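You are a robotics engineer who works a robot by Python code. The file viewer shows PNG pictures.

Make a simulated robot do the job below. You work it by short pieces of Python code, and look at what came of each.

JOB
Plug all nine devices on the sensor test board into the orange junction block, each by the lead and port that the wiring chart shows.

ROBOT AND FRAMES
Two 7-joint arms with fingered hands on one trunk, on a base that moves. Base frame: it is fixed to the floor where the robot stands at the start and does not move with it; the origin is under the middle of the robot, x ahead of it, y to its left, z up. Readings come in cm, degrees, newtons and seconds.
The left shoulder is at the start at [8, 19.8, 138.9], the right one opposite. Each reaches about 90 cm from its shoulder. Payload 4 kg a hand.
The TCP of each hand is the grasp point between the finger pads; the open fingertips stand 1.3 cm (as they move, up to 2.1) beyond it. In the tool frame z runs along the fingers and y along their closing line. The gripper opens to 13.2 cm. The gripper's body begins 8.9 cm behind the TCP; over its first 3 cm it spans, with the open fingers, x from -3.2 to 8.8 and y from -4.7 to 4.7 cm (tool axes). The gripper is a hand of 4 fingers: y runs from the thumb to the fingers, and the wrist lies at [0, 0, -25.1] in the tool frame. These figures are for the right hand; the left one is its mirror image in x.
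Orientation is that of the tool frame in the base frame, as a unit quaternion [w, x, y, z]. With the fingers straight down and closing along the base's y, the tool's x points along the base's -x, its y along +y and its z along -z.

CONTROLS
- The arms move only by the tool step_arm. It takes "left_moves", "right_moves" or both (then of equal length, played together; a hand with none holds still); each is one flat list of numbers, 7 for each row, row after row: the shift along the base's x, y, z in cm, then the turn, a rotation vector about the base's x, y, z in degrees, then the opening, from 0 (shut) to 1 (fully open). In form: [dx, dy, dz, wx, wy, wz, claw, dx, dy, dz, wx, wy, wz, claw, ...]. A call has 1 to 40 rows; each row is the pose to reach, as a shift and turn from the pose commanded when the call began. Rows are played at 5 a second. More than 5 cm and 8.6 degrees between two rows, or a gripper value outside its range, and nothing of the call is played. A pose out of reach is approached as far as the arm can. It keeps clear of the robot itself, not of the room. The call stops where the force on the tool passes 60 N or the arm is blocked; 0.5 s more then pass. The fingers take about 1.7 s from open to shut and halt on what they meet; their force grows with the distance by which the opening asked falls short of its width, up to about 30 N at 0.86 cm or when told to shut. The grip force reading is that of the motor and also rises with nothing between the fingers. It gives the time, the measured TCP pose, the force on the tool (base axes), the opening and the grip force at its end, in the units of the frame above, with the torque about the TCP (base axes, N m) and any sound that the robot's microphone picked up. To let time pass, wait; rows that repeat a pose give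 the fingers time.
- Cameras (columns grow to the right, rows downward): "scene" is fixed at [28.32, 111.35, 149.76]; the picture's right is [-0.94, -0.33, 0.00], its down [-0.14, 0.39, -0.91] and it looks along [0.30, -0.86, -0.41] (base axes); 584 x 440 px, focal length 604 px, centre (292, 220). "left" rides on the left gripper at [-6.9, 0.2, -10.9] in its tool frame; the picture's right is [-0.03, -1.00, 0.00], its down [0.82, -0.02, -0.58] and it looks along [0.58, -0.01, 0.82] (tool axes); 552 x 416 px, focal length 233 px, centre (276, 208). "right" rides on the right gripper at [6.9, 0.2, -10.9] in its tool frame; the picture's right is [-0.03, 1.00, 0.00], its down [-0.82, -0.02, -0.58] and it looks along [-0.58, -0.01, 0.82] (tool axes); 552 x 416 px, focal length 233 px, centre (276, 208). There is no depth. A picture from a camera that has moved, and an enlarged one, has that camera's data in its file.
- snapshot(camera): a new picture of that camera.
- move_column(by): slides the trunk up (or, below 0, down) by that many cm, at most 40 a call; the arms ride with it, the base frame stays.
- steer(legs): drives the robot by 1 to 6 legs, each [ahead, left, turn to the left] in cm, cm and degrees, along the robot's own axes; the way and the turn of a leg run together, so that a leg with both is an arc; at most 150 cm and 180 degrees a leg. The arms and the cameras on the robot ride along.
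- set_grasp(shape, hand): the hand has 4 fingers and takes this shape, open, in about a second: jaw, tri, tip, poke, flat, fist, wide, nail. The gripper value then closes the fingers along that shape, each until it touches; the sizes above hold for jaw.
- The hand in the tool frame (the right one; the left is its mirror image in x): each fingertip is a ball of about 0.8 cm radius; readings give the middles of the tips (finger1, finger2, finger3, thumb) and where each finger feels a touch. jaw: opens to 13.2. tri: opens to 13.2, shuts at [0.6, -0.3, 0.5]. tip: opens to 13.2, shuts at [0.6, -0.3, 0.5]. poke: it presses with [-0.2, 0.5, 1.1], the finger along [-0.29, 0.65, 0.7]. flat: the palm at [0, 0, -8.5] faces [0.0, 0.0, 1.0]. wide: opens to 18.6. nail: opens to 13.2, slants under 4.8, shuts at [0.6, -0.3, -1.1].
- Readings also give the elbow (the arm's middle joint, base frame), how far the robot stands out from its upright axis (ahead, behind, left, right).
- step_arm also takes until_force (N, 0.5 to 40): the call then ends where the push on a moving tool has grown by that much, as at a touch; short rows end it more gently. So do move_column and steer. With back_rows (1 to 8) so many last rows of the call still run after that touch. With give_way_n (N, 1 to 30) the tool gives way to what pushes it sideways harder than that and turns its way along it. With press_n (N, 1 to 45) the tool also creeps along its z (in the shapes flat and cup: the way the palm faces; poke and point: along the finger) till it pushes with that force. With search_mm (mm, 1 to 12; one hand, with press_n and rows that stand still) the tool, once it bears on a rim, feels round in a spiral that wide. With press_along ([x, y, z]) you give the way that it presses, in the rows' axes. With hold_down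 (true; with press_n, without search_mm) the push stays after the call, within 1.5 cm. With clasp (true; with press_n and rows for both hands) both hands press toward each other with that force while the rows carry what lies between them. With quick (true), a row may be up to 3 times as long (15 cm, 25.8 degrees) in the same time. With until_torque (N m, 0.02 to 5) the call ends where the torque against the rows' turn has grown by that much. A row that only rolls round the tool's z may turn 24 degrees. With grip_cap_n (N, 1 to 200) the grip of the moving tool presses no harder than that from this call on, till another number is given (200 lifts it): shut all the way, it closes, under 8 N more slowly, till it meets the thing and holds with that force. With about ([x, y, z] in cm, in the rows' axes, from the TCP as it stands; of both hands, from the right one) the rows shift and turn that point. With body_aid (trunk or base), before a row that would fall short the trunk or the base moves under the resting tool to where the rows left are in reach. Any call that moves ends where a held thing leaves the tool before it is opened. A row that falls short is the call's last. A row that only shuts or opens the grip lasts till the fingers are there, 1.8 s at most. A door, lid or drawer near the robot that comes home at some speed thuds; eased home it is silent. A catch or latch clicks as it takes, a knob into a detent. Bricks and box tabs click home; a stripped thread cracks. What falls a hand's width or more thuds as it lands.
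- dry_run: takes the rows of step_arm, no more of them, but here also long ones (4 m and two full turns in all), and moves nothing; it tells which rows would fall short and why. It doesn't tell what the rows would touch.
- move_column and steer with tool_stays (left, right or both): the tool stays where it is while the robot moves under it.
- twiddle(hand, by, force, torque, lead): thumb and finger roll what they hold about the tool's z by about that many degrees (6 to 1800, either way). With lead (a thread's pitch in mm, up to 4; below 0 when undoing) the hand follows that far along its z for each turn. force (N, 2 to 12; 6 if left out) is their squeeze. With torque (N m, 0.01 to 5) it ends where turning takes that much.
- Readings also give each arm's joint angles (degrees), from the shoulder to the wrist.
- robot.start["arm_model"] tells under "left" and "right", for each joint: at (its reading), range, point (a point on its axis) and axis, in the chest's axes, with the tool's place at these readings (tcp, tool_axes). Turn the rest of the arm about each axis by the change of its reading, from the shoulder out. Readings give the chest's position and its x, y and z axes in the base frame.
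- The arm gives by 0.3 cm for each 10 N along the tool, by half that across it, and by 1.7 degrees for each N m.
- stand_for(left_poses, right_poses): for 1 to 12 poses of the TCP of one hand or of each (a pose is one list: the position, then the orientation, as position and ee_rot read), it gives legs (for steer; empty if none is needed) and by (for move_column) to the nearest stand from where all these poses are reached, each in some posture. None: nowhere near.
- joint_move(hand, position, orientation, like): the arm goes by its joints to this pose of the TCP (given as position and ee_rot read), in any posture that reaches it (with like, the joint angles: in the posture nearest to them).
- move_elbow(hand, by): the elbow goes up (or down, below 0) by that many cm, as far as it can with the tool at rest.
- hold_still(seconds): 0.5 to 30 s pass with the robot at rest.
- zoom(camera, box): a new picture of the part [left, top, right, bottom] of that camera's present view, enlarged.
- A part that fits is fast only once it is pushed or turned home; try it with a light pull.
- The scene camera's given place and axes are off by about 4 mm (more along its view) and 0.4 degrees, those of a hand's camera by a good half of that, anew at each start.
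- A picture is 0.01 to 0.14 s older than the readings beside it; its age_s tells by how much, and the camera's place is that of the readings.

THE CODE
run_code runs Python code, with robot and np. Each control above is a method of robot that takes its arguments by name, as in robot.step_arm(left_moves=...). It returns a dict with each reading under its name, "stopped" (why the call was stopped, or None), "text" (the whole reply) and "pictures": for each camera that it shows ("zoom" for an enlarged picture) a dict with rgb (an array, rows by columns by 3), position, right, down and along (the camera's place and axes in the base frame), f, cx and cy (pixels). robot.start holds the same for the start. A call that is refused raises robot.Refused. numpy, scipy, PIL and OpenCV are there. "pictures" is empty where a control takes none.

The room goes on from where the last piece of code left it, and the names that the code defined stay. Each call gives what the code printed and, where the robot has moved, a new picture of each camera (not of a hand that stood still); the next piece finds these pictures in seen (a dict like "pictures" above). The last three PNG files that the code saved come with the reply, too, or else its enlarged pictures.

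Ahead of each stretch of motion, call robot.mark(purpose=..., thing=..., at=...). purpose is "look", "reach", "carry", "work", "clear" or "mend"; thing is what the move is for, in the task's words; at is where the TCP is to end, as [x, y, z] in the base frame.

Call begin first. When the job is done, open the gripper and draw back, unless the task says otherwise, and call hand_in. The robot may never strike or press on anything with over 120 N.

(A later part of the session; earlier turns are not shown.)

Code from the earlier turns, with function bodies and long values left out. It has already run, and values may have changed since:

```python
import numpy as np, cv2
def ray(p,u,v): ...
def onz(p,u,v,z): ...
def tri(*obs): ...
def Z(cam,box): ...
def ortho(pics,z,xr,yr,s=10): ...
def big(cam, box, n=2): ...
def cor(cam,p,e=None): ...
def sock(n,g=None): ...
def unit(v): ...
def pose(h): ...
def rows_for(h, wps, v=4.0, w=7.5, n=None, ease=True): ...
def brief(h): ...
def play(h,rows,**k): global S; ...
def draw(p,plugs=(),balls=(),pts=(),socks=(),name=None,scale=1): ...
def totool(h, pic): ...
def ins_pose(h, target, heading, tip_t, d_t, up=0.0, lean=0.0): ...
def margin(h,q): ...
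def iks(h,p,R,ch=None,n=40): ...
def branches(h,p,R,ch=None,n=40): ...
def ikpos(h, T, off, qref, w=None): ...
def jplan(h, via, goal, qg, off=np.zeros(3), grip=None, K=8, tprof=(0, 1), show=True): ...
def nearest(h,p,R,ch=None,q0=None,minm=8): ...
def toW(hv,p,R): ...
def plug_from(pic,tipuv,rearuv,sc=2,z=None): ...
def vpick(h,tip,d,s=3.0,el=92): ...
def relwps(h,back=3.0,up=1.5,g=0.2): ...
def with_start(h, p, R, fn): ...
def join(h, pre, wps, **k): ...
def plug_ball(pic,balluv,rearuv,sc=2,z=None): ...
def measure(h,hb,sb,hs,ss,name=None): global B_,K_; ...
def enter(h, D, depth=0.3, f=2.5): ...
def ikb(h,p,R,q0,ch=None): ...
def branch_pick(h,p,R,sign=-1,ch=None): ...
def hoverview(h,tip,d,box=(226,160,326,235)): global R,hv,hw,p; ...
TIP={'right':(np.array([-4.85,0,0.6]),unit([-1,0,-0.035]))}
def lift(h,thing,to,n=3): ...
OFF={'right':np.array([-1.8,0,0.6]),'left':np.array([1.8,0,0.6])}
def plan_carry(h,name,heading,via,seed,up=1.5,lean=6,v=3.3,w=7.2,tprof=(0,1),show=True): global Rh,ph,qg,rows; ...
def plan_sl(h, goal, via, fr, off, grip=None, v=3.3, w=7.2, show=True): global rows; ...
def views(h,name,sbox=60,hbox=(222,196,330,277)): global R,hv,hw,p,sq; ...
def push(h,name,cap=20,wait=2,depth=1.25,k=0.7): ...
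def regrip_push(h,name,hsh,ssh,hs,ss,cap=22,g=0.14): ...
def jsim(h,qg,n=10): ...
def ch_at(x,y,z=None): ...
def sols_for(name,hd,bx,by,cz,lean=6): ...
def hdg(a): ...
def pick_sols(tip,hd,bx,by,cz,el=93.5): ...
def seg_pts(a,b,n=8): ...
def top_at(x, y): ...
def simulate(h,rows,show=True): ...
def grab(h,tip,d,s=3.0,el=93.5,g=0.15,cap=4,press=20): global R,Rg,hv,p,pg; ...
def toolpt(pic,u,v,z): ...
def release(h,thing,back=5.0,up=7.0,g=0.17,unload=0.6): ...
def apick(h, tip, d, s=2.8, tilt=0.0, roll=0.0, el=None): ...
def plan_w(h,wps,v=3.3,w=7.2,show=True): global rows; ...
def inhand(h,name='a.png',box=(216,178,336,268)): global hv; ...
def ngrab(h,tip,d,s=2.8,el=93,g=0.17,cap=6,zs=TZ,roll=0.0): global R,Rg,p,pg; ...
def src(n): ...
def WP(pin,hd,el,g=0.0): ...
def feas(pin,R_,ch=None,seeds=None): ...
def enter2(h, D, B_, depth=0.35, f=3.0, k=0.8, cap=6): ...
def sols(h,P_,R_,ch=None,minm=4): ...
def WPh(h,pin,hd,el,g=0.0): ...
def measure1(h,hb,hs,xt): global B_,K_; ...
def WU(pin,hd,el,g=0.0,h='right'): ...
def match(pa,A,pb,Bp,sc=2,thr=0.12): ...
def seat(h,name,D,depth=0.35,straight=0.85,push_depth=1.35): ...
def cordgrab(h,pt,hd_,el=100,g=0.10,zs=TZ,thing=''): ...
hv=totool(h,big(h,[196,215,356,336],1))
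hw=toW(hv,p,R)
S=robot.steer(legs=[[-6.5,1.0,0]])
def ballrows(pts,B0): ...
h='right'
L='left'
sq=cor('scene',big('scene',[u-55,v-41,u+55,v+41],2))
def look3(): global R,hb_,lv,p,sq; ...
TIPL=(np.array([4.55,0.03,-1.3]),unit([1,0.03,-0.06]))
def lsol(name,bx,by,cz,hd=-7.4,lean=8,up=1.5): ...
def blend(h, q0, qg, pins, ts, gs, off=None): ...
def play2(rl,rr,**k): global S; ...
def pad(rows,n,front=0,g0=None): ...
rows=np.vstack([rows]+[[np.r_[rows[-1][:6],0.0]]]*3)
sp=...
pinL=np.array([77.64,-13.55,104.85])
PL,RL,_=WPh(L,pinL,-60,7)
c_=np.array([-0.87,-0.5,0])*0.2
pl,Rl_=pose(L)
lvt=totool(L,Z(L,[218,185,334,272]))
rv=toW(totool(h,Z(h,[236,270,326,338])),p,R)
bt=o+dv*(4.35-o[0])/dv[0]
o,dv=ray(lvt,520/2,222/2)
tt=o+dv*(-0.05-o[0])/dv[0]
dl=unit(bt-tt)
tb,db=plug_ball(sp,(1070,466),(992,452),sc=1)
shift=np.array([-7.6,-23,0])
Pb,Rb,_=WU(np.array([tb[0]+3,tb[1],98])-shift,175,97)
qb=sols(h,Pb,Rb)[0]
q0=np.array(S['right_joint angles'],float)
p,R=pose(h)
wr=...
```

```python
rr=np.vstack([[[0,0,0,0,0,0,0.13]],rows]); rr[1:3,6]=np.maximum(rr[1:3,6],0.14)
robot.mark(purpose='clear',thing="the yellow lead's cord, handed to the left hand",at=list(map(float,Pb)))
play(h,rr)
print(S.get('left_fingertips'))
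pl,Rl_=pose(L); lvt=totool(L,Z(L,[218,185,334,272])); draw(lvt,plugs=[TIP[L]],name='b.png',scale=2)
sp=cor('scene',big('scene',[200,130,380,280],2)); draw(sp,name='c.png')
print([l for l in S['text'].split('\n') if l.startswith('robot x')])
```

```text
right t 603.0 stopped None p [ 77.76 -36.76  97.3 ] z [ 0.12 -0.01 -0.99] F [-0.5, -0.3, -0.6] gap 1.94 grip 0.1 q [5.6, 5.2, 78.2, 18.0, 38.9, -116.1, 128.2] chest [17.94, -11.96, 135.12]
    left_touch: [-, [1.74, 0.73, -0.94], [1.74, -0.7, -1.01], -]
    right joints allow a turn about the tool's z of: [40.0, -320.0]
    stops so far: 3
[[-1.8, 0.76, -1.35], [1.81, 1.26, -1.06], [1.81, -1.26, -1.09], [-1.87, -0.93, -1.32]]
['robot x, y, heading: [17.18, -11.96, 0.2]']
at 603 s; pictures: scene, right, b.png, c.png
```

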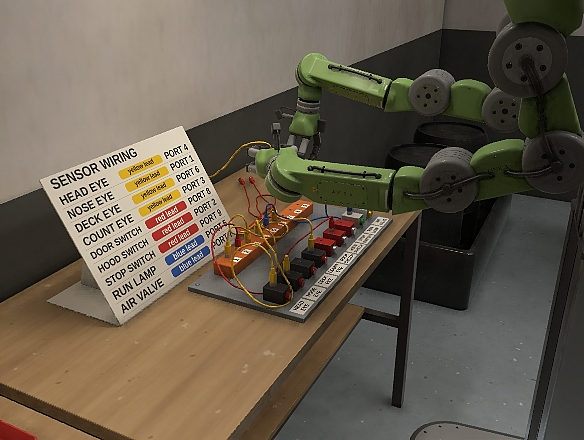

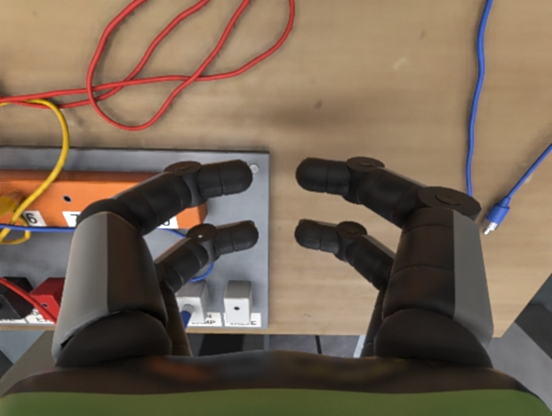

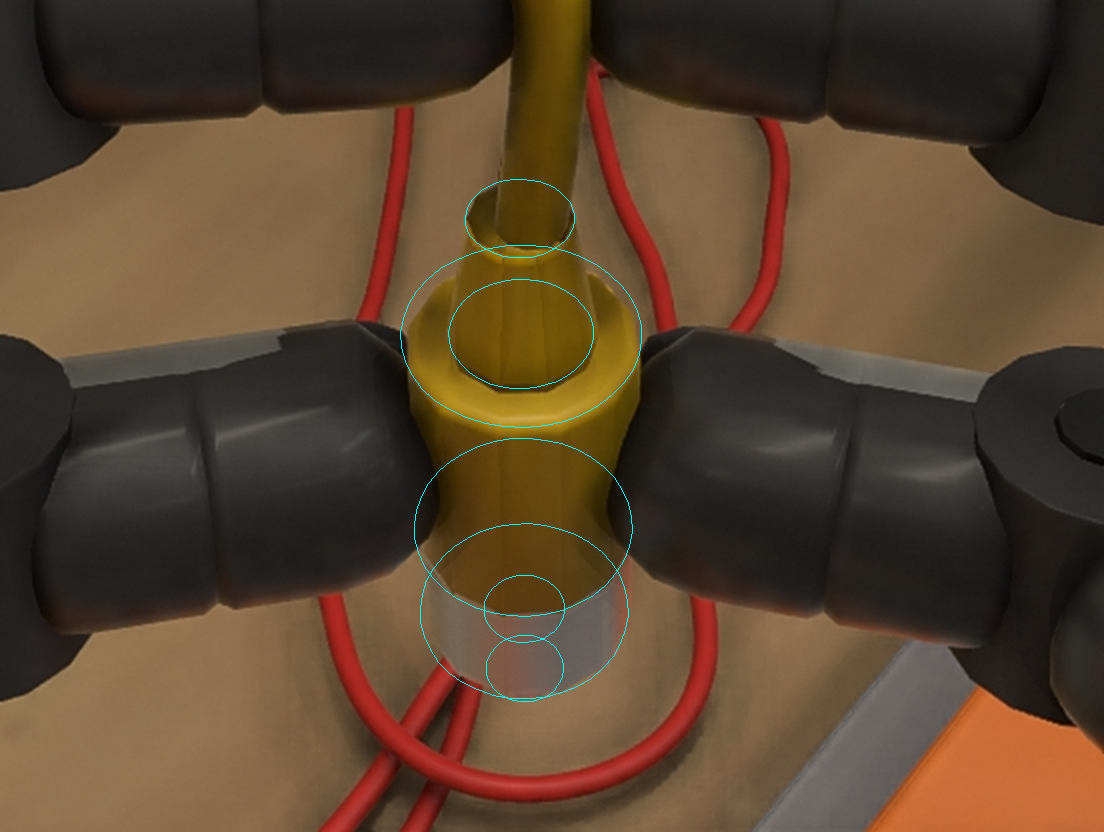

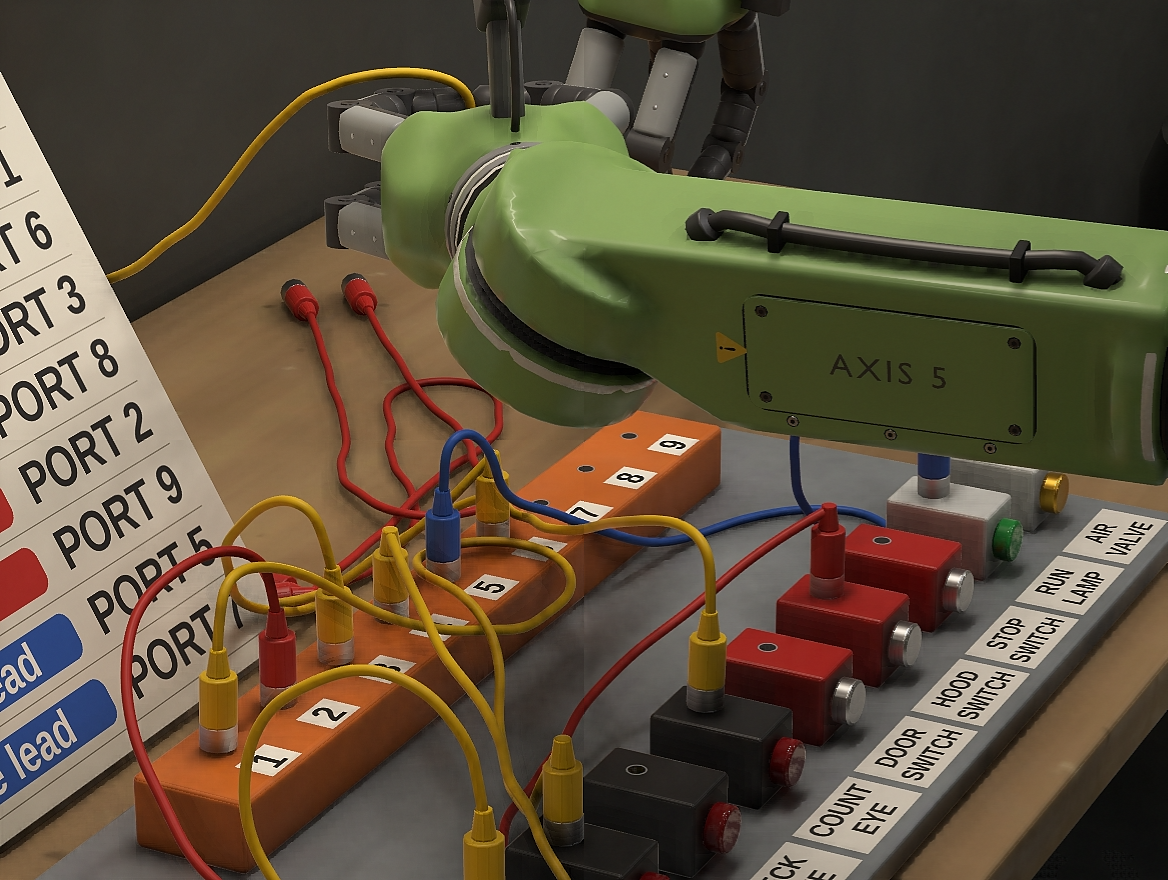

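```python
pl,Rl_=pose(L); ql=np.array(S['left_joint angles'],float)
for bx,by in ((12,-35),(13,-37),(14,-39),(11,-32)):
    ch=ch_at(bx,by); q1=ikb(L,pl,Rl_,ql,ch)
    P_,R_=ins_pose(L,sock('DECK'),-7.4,*TIP[L],up=1.5,lean=0)
    print(bx,by,None if q1 is None else np.round(q1),[np.round(q).astype(int).tolist() for q in sols(L,P_,R_,ch)][:1], R_[:,2])
```

```text
12 -35 [  26.   13.   57.   13.  115. -102.   26.] [[46, -33, 54, 65, 97, -62, 19]] [ 0.97 -0.13 -0.18]
13 -37 [  28.   13.   58.   12.  116. -105.   27.] [[50, -32, 55, 62, 98, -67, 19]] [ 0.97 -0.13 -0.18]
14 -39 [  31.   14.   57.   12.  118. -109.   28.] [[54, -30, 56, 59, 100, -71, 19]] [ 0.97 -0.13 -0.18]
11 -32 [ 22.  12.  58.  14. 113. -97.  24.] [[41, -35, 53, 68, 94, -56, 18]] [ 0.97 -0.13 -0.18]
at 603 s; pictures: none, as the robot has not moved
```

```python
goal=ins_pose(L,sock('DECK'),-7.4,*TIP[L],up=1.5,lean=0)
robot.mark(purpose='carry',thing='yellow plug to DECK EYE',at=list(map(float,goal[0])))
S=robot.steer(legs=[[-5.6,-25,0]],tool_stays='left'); brief(L); brief(h)
print([l for l in S['text'].split('\n') if l.startswith('robot x')])
wl=[WPh(L,(73,-11,104.5),-46,8),WPh(L,(67.5,-4,103.5),-26,9),WPh(L,(64.8,2.6,101),-11,10),(goal[0]+[0,0,2.5],goal[1],0),(goal[0],goal[1],0)]
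print(plan_w(L,wl,v=2.8,w=6))
```

```text
left t 608.8 stopped None p [ 78.23 -14.57 106.44] z [ 0.5  -0.86 -0.12] F [0.3, 0.3, -0.1] gap 0.59 grip 5.9 q [27.7, 15.7, 54.1, 13.6, 116.6, -104.9, 26.7] chest [12.31, -36.78, 135.44]
    left_touch: [-, [1.77, 0.74, -0.98], [1.82, -0.63, -0.96], -]
    stops so far: 3
right t 608.8 stopped None p [ 72.15 -61.5   97.29] z [ 0.12 -0.01 -0.99] F [-0.4, -0.5, -0.4] gap 1.94 grip 0.1 q [5.6, 5.0, 77.9, 18.3, 38.6, -115.5, 127.8] chest [12.31, -36.78, 135.44]
    left_touch: [-, [1.77, 0.74, -0.98], [1.82, -0.63, -0.96], -]
    stops so far: 3
['robot x, y, heading: [11.62, -36.81, 0.1]']
3 [ 74.3 -12.2 106.2] wrist [ 57.   6. 110.] elb [ 31. -10. 114.] [ 31 -11  74  25 110 -94  27] 
6 [ 69.6  -6.3 105.4] wrist [ 48.   6. 109.] elb [ 25. -13. 114.] [ 39 -34  85  37 105 -82  25] 
7 [ 68.4  -4.  105. ] wrist [ 46.   6. 109.] elb [ 23. -14. 114.] [ 42 -38  86  40 103 -79  24]  FOLD
8 [ 67.4  -1.3 104.3] wrist [ 44.   7. 108.] elb [ 23. -14. 114.] [ 45 -41  86  42 102 -76  23]  FOLD
9 [ 66.6   1.2 103.4] wrist [ 43.   7. 108.] elb [ 22. -15. 113.] [ 47 -42  86  42 101 -72  21]  FOLD
10 [ 66.    2.7 102. ] wrist [ 42.   7. 106.] elb [ 22. -15. 113.] [ 48 -43  85  43 100 -68  18]  FOLD
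11 [65.5  3.6 99.4] wrist [ 41.   7. 104.] elb [ 21. -15. 112.] [ 49 -42  81  42 101 -65  14]  FOLD
12 [65.5  3.7 97.3] wrist [ 41.   7. 102.] elb [ 22. -15. 111.] [ 48 -40  78  41 102 -64  10]  FOLD
13 [65.5  3.7 96.2] wrist [ 41.   7. 101.] elb [ 22. -15. 111.] [ 48 -38  76  40 103 -64   8]  FOLD
13 rows every row is in reach
False
at 609 s; pictures: scene, right
```

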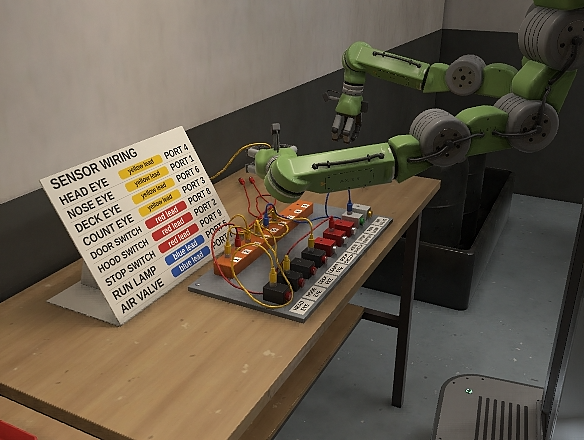

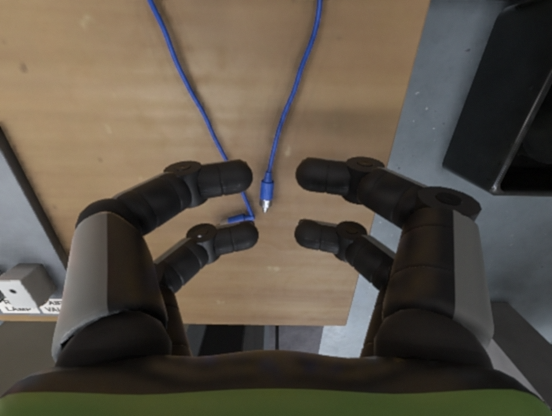

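```python
goal=ins_pose(L,sock('DECK'),-9.5,*TIP[L],up=1.5,lean=0)
wl=[WPh(L,(73,-11,104.2),-50,8),WPh(L,(68,-4,103),-33,9),WPh(L,(65,2.6,100.8),-14,10),(goal[0]+[0,0,2.5],goal[1],0),(goal[0],goal[1],0)]
plan_w(L,wl,v=2.4,w=5.5,show=None)
play(L,rows)
views(L,'DECK',sbox=50,hbox=(218,205,334,292))
```

```text
14 rows every row is in reach
left t 612.5 stopped None p [65.34  3.51 96.28] z [ 0.97 -0.16 -0.18] F [0.3, -0.1, 0.6] gap 0.59 grip 6.1 q [49.4, -35.3, 69.8, 46.3, 101.8, -68.1, 13.3] chest [12.2, -36.83, 135.04]
    left_touch: [-, [1.78, 0.69, -0.99], [1.81, -0.64, -1.0], -]
    left joints allow a turn about the tool's z of: [200.0, -170.0]
    stops so far: 3
at 613 s; pictures: scene, left, a.png, b.png
```

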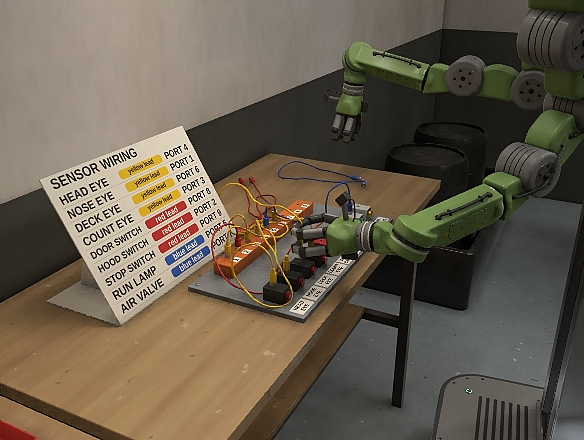

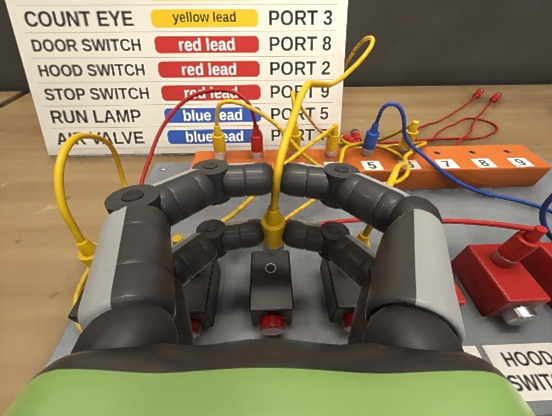

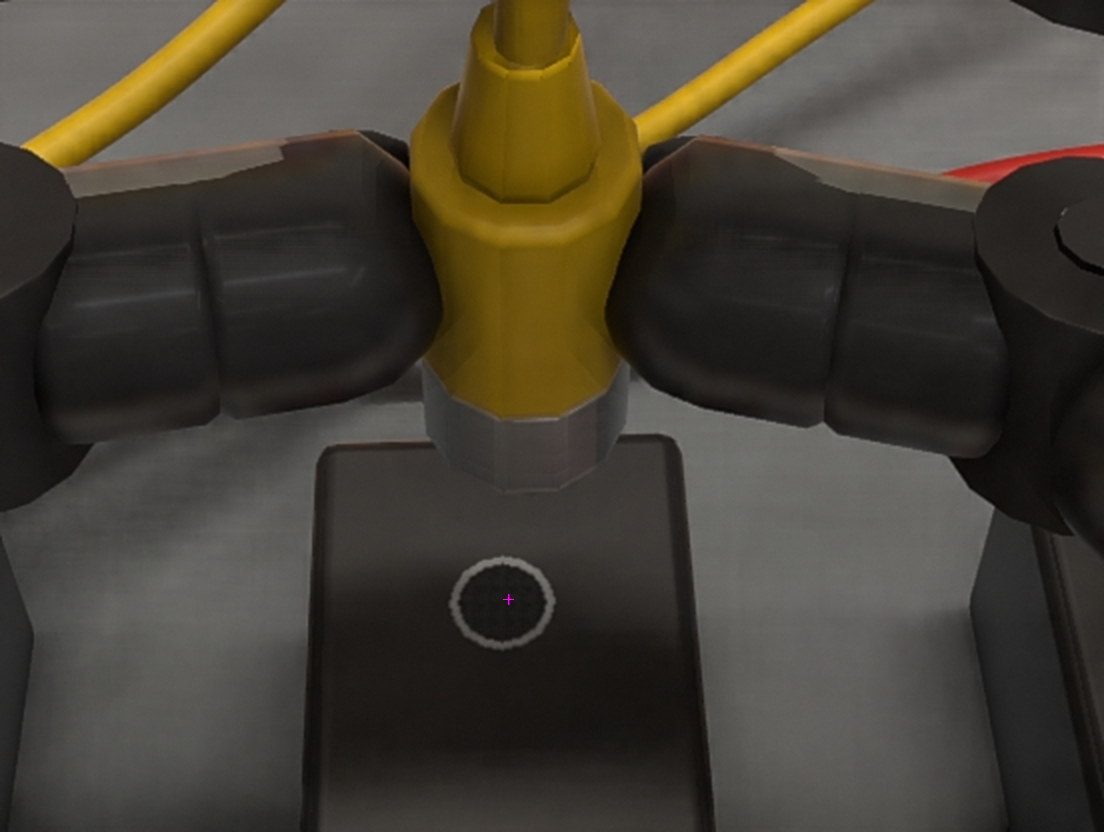

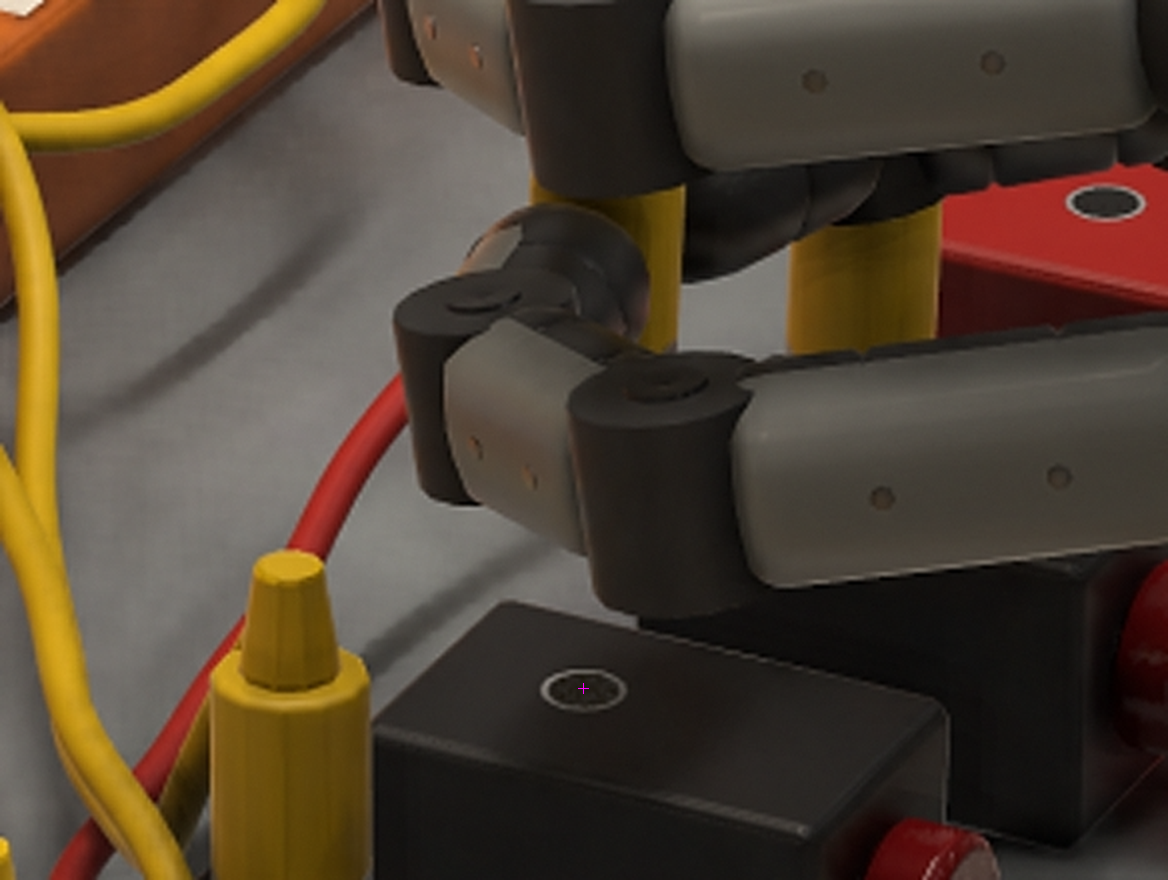

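```python
o,dv=ray(hv,528/2,468/2); bt=o+dv*(4.35-o[0])/dv[0]; o,dv=ray(hv,527/2,38/2); tt=o+dv*(-0.05-o[0])/dv[0]
dl=unit(bt-tt); TIP[L]=(bt+dl*0.27,dl); draw(hv,plugs=[TIP[L]],name='a.png',scale=2)
D=measure1(L,(528,468),(502,602),4.35); print(R@dl)
K2,e=tri((hw,251,301),(sq,583/2,690/2)); print(K2,e,sock('DECK'))
```

```text
ball tool [ 4.35 -0.04 -0.31] ball [64.25  3.73 92.06] socket [64.29  3.94 90.22] diff [ 0.03  0.21 -1.84]
[ 0.03  0.   -1.  ]
[64.28  3.94 90.24] [0.0, 0.0] [64.29  3.88 90.22]
at 613 s; pictures: a.png
```

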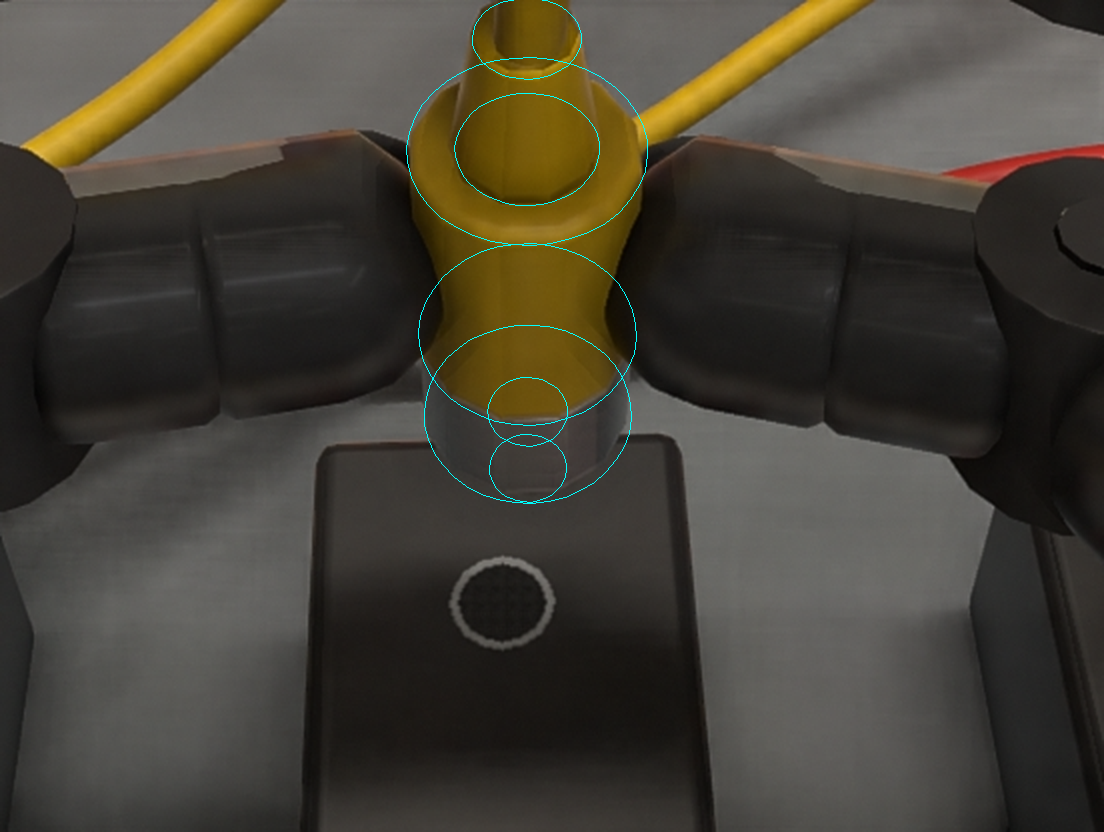

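```python
for uv in ((607,195),):
    X,e=tri((sq,uv[0]/2,uv[1]/2),(hw,527/2,152/2)); print('near barrel top',X,e,R.T@(X-p))
o,dv=ray(sq,607/2,195/2); X=o+dv*(3.74-o[1])/dv[1]; print(X,R.T@(X-p))
o,dv=ray(sq,(679-75.5)/2,340/2); X=o+dv*(3.74-o[1])/dv[1]; print(X,R.T@(X-p))
print('model',[(p+R@(TIP[L][0]-TIP[L][1]*s_)) for s_ in (2.2,3.7)])
```

```text
near barrel top [64.27  3.7  95.19] [0.14, 0.14] [ 1.27 -0.01 -0.87]
[64.16  3.74 95.11] [ 1.37  0.01 -0.97]
[64.18  3.74 93.67] [ 2.78 -0.01 -0.69]
model [array([64.19,  3.73, 93.99]), array([64.14,  3.73, 95.49])]
at 613 s; pictures: none, as the robot has not moved
```

```python
def push2(h,c_=(0,0),depth=1.35,cap=20):
    p0,_=pose(h); zs=np.arange(0.2,depth+0.01,0.2)
    rw=[[c_[0]*.5,c_[1]*.5,0],[c_[0],c_[1],-0.05]]+[[c_[0],c_[1],-z] for z in zs]
    play(h,[r_+[0,0,0,0] for r_ in rw],until_force=14,grip_cap_n=cap); print('moved',pose(h)[0]-p0); return 'snap' in S['text']
D=np.array([0.0,0.2,-1.84])
robot.mark(purpose='work',thing='yellow plug into DECK EYE',at=list(map(float,p+D+[0,0,-1.0])))
p0=p.copy(); enter(L,D,depth=0.35,f=4.0); dd=pose(L)[0]-p0; print(dd)
if dd[2]<D[2]+0.27-0.15 and np.linalg.norm(S['left_ft_force'])<3.5:
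    print(push2(L,(0.1,0)))
views(L,'DECK',sbox=50,hbox=(218,205,334,292))
```

```text
left t 614.9 stopped None p [65.42  3.63 94.52] z [ 0.97 -0.16 -0.18] F [-1.0, -0.3, 1.2] gap 0.58 grip 5.5 q [49.6, -32.4, 66.5, 44.3, 103.3, -68.0, 10.4] chest [12.17, -36.86, 135.05]
    left_touch: [-, [1.75, 0.61, -0.92], [1.88, -0.69, -0.95], -]
    left joints allow a turn about the tool's z of: [190.0, -180.0]
    stops so far: 3
[ 0.08  0.12 -1.76]
left t 617.0 stopped None p [65.53  3.62 93.6 ] z [ 0.97 -0.16 -0.19] F [-1.8, -1.9, 9.7] gap 0.52 grip 20.0 q [49.3, -30.7, 64.6, 43.2, 103.9, -67.5, 8.9] chest [11.93, -36.82, 134.99]
    left_touch: [-, [1.83, 0.49, -1.03], [1.86, -0.69, -0.88], -]
    left joints allow a turn about the tool's z of: [190.0, -180.0]
    heard: snap
    stops so far: 3
moved [ 0.11 -0.01 -0.92]
True
at 617 s; pictures: scene, left, a.png, b.png
```

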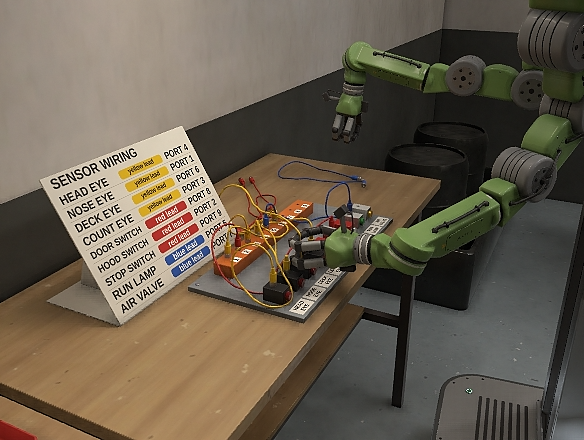

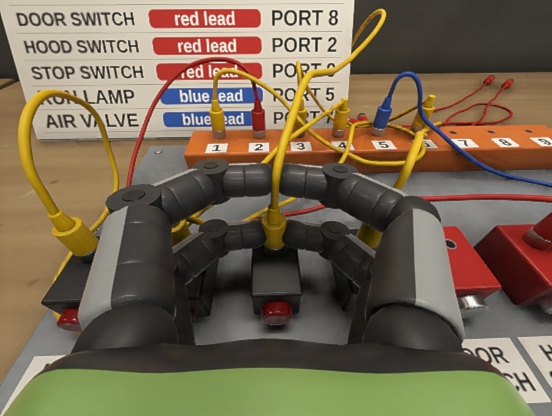

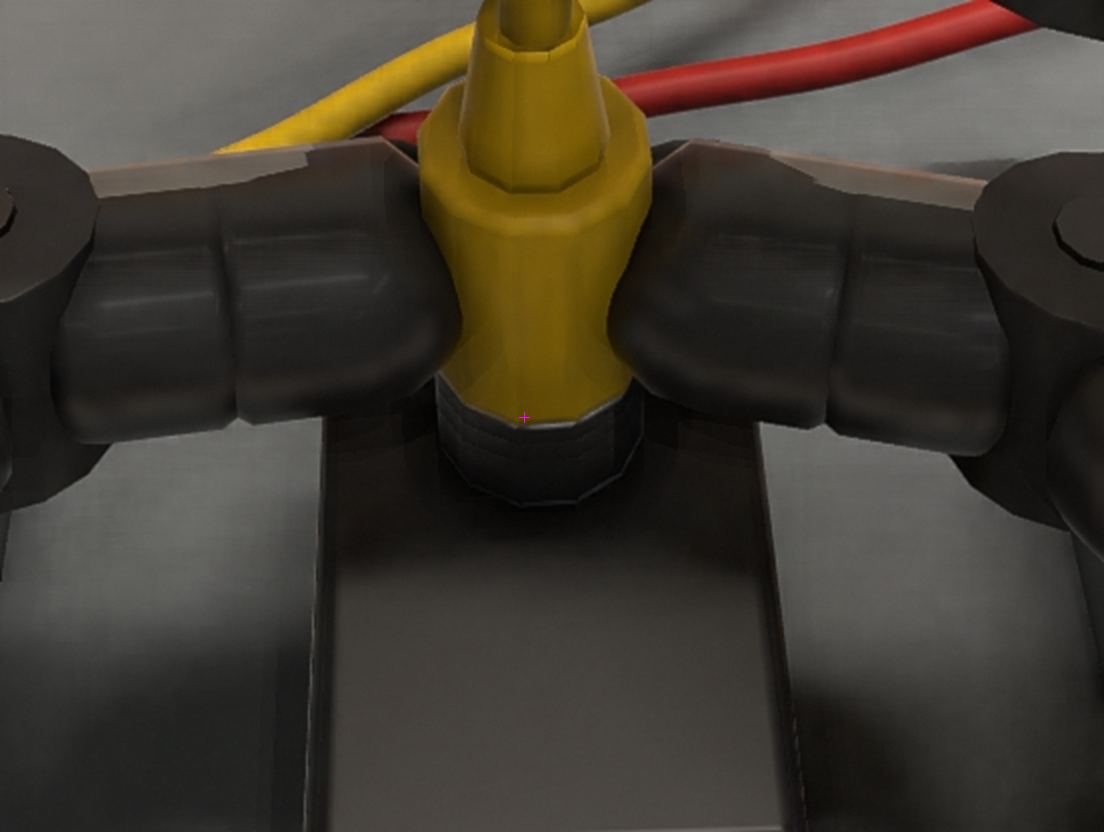

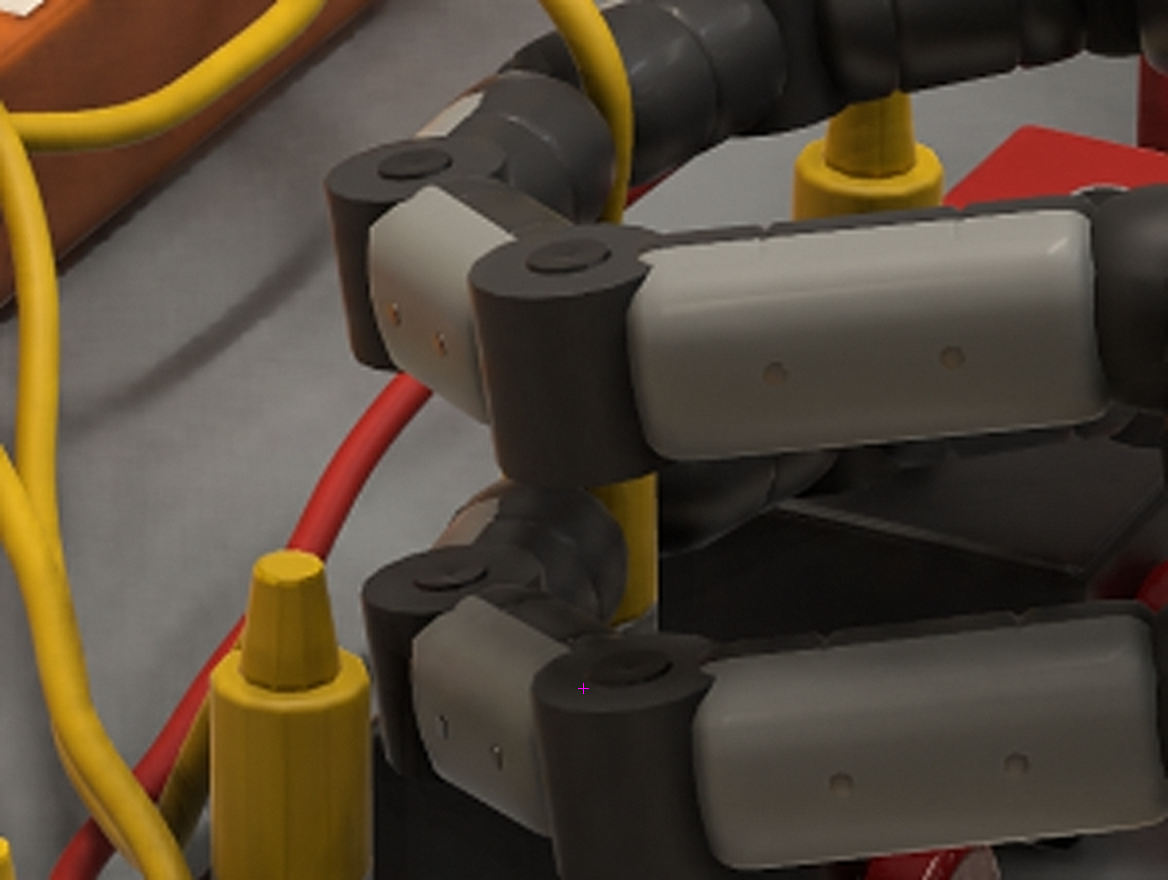

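```python
p,R=pose(h); rv=toW(totool(h,big(h,[206,140,346,245],2)),p,R); draw(rv,name='a.png')
hb_=toW(totool(h,big(h,[0,0,552,416],2)),p,R)
ortho([hb_,rv],86.3,(56,96),(-75,-40),s=24).save('b.png')
TIPR=(np.array([-4.55,0.03,-1.3]),unit([-1,0.03,-0.06]))
for bx,by,cz in ((12.2,-36.8,135),(17,-37,135),(12.2,-36.8,130),(17,-30,135)):
    print(bx,by,cz)
    for nm,hd in ((7,55),(7,62),(8,55),(9,55),('AIR',65),('AIR',80)):
        P_,R_=ins_pose(h,sock(nm),hd,*TIPR,up=-1.2,lean=9.5); print('  ',nm,hd,[np.round(q).astype(int).tolist() for q in sols(h,P_,R_,ch_at(bx,by,cz))][:1])
```

```text
12.2 -36.8 135
   7 55 [[-25, 21, 13, 40, 113, -36, -9]]
   7 62 [[-22, 27, 12, 33, 115, -47, -7]]
   8 55 [[-20, 13, 21, 42, 110, -40, -3]]
   9 55 [[-16, 6, 27, 44, 108, -46, 1]]
   AIR 65 [[-10, -28, 48, 58, 108, -64, 9]]
   AIR 80 [[-6, -17, 50, 42, 113, -87, 14]]
17 -37 135
   7 55 [[-28, 7, 22, 49, 107, -32, -3]]
   7 62 [[-25, 11, 24, 42, 109, -43, -1]]
   8 55 [[-23, 0, 29, 51, 105, -37, 1]]
   9 55 [[-18, -6, 34, 52, 105, -43, 4]]
   AIR 65 [[-13, -37, 50, 66, 108, -61, 7]]
   AIR 80 [[-7, -29, 54, 50, 113, -86, 14]]
12.2 -36.8 130
   7 55 [[-25, 12, 27, 44, 98, -35, 8]]
   7 62 [[-22, 17, 27, 38, 103, -46, 7]]
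   8 55 [[-20, 5, 33, 46, 97, -40, 11]]
   9 55 [[-16, 0, 38, 48, 98, -46, 14]]
   AIR 65 [[-10, -34, 57, 63, 103, -64, 18]]
   AIR 80 [[-6, -23, 60, 46, 111, -88, 22]]
17 -30 135
   7 55 [[-19, -2, 31, 50, 106, -42, 2]]
   7 62 [[-16, 2, 32, 43, 108, -53, 4]]
   8 55 [[-13, -7, 36, 51, 106, -48, 5]]
   9 55 [[-7, -11, 39, 51, 107, -55, 7]]
   AIR 65 [[3, -41, 56, 61, 112, -80, 11]]
   AIR 80 [[6, -31, 61, 44, 117, -102, 18]]
at 617 s; pictures: a.png, b.png
```

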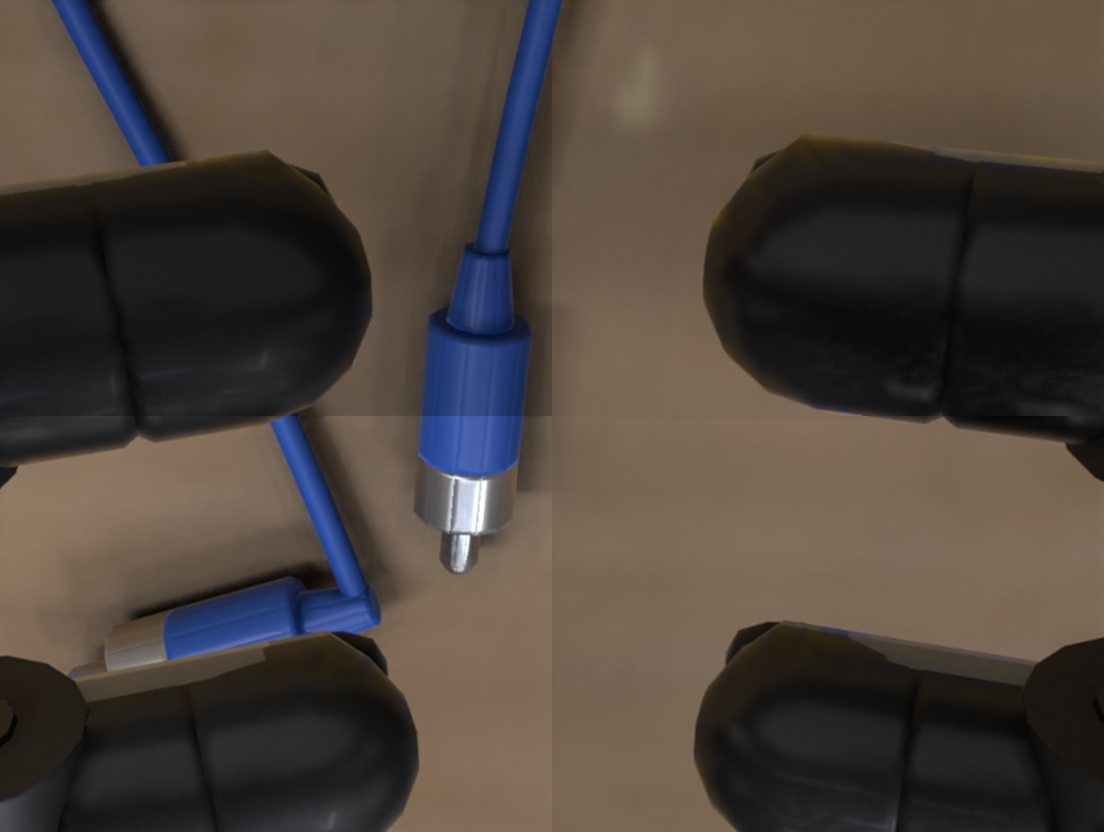

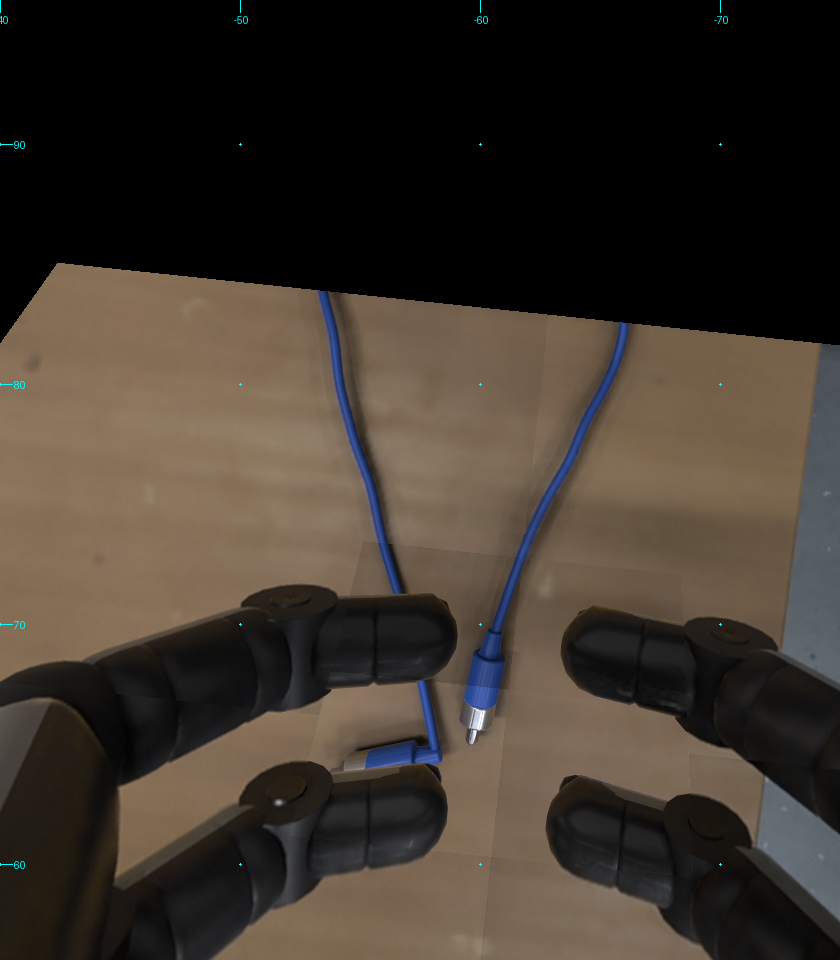

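```python
tb,db=plug_ball(rv,(458,556),(487,247),sc=1)
pg,Rg=apick(h,tb,db,2.85,el=95)
rr=rows_for(h,[(pg+[0,0,3],Rg,0.14)],n=12)
pl,Rl_=pose(L); fl=unit([Rl_[0,2],Rl_[1,2],0])
wl=[(pl+[0,0,0.7]-fl*0.3,Rl_,0.14),(pl+[0,0,1.5]-fl*2.5,Rl_,0.14),WPh(L,(58.8,4.3,96),-16,9,0.15),WPh(L,(55,3,98.5),-35,6,0.17)]
print(plan_w(L,wl,v=2.2,w=6))
rl=np.vstack([[[0,0,0.6,0,0,0,0.14]]*2,rows]); rl[2,2]=max(rl[2,2],0.6); rl[2:4,6]=0.14; print(np.round(rl[:5],2))
n=max(len(rl),len(rr))
robot.mark(purpose='reach',thing="blue lead's plug for port 7 (left hand lets DECK EYE's plug go)",at=list(map(float,pg)))
play2(pad(rl,n),pad(rr,n))
hoverview(h,tb,db)
sp=cor('scene',big('scene',[200,170,400,320],2)); draw(sp,name='c.png')
```

```text
len 4.79 tip [ 65.21 -59.62  86.67] heading 167.9
3 [62.9  4.  95.2] wrist [ 39.   8. 100.] elb [ 21. -15. 109.] [ 53 -36  68  47 104 -72  12] 
6 [58.5  3.6 98.7] wrist [ 36.  13. 102.] elb [ 22. -13. 110.] [  62  -32   71   43  114 -101   24] 
9 [ 56.1   2.3 100.2] wrist [ 36.  17. 103.] elb [ 23. -10. 111.] [  65  -25   71   36  125 -122   33] 
9 rows every row is in reach
True
[[ 0.    0.    0.6   0.    0.    0.    0.14]
 [ 0.    0.    0.6   0.    0.    0.    0.14]
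 [-0.06  0.01  0.6   0.    0.    0.    0.14]
 [-0.51  0.09  0.84  0.    0.    0.    0.14]
 [-2.6   0.41  1.57 -0.06 -0.06 -0.26  0.14]]
left t 619.9 stopped None p [56.14  2.43 99.79] z [ 0.81 -0.57 -0.11] F [-0.4, 0.1, -1.5] gap 2.13 grip 0.1 q [65.1, -24.3, 69.9, 36.1, 125.3, -123.2, 33.3] chest [11.92, -36.73, 134.87]
    left joints allow a turn about the tool's z of: [220.0, -150.0]
    right joints allow a turn about the tool's z of: [40.0, -310.0]
    stops so far: 3
right t 619.9 stopped None p [ 69.86 -60.48  88.77] z [ 0.08 -0.02 -1.  ] F [0.6, -1.1, -0.3] gap 1.97 grip 0.1 q [4.4, 0.4, 72.2, 19.2, 32.7, -105.1, 131.2] chest [11.92, -36.73, 134.87]
    left joints allow a turn about the tool's z of: [220.0, -150.0]
    right joints allow a turn about the tool's z of: [40.0, -310.0]
    stops so far: 3
at 620 s; pictures: scene, right, left, a.png, c.png
```

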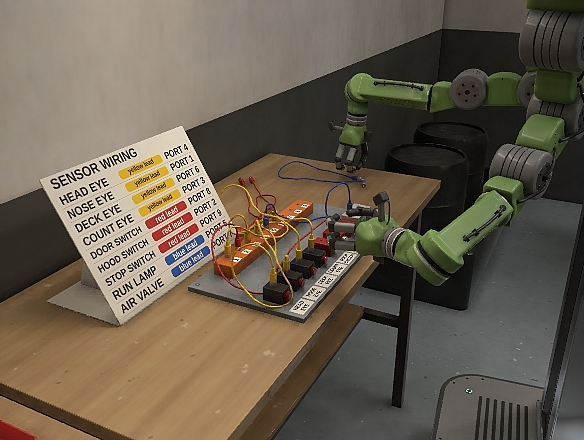

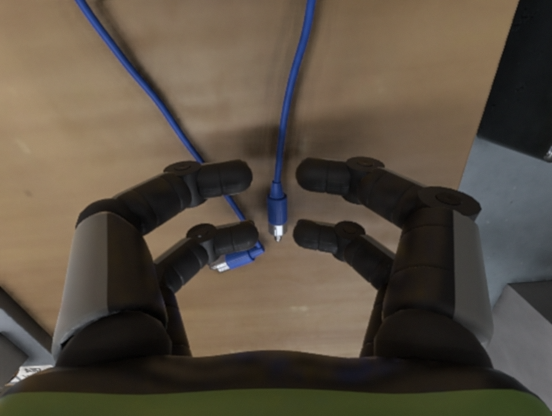

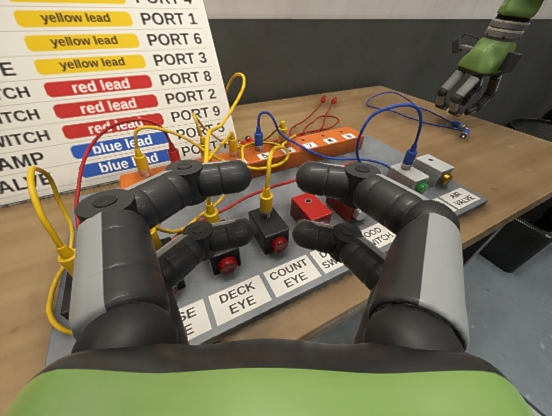

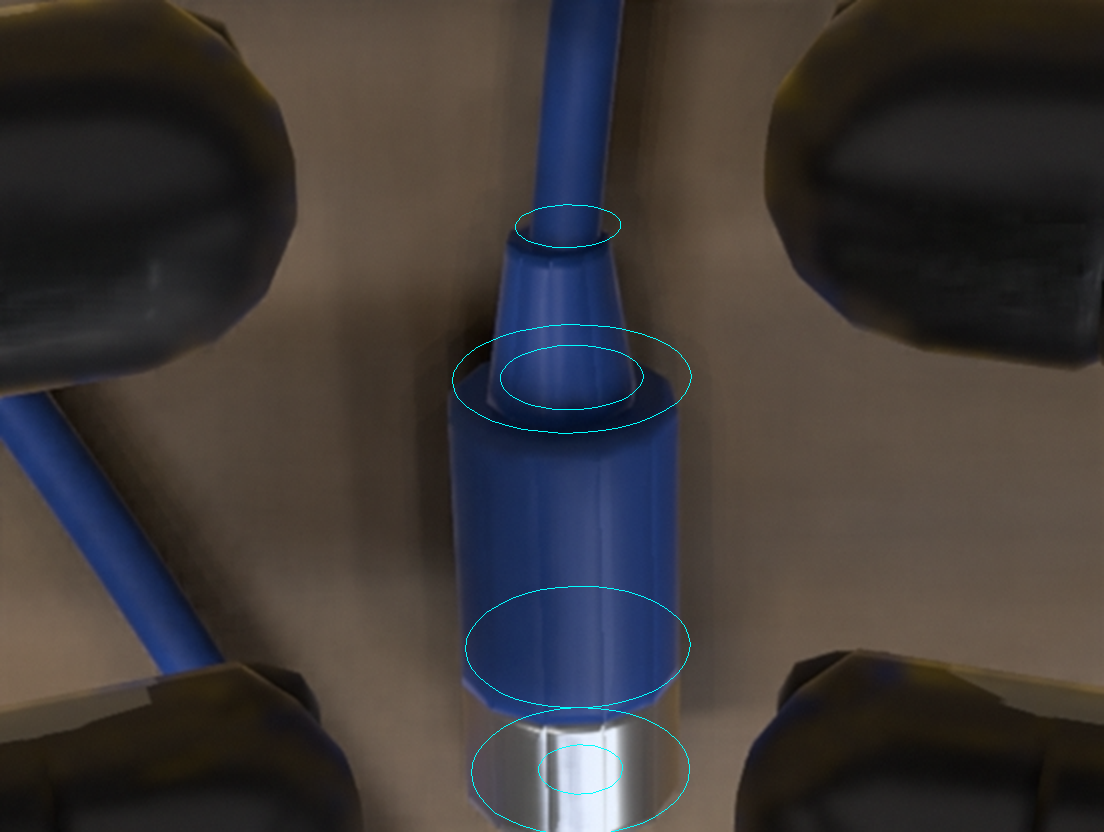

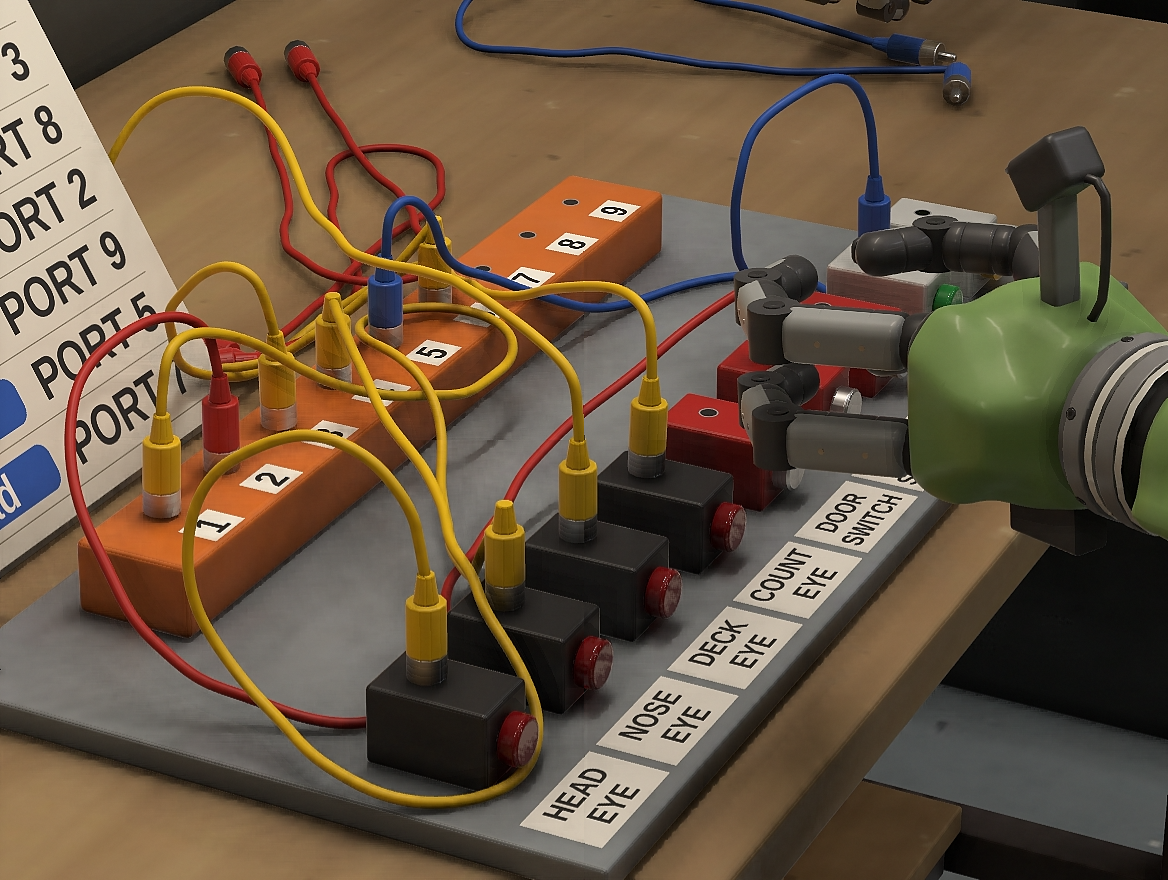

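```python
hoverview(h,tb,db,box=(226,172,326,247))
```

```text
at 620 s; pictures: a.png
```

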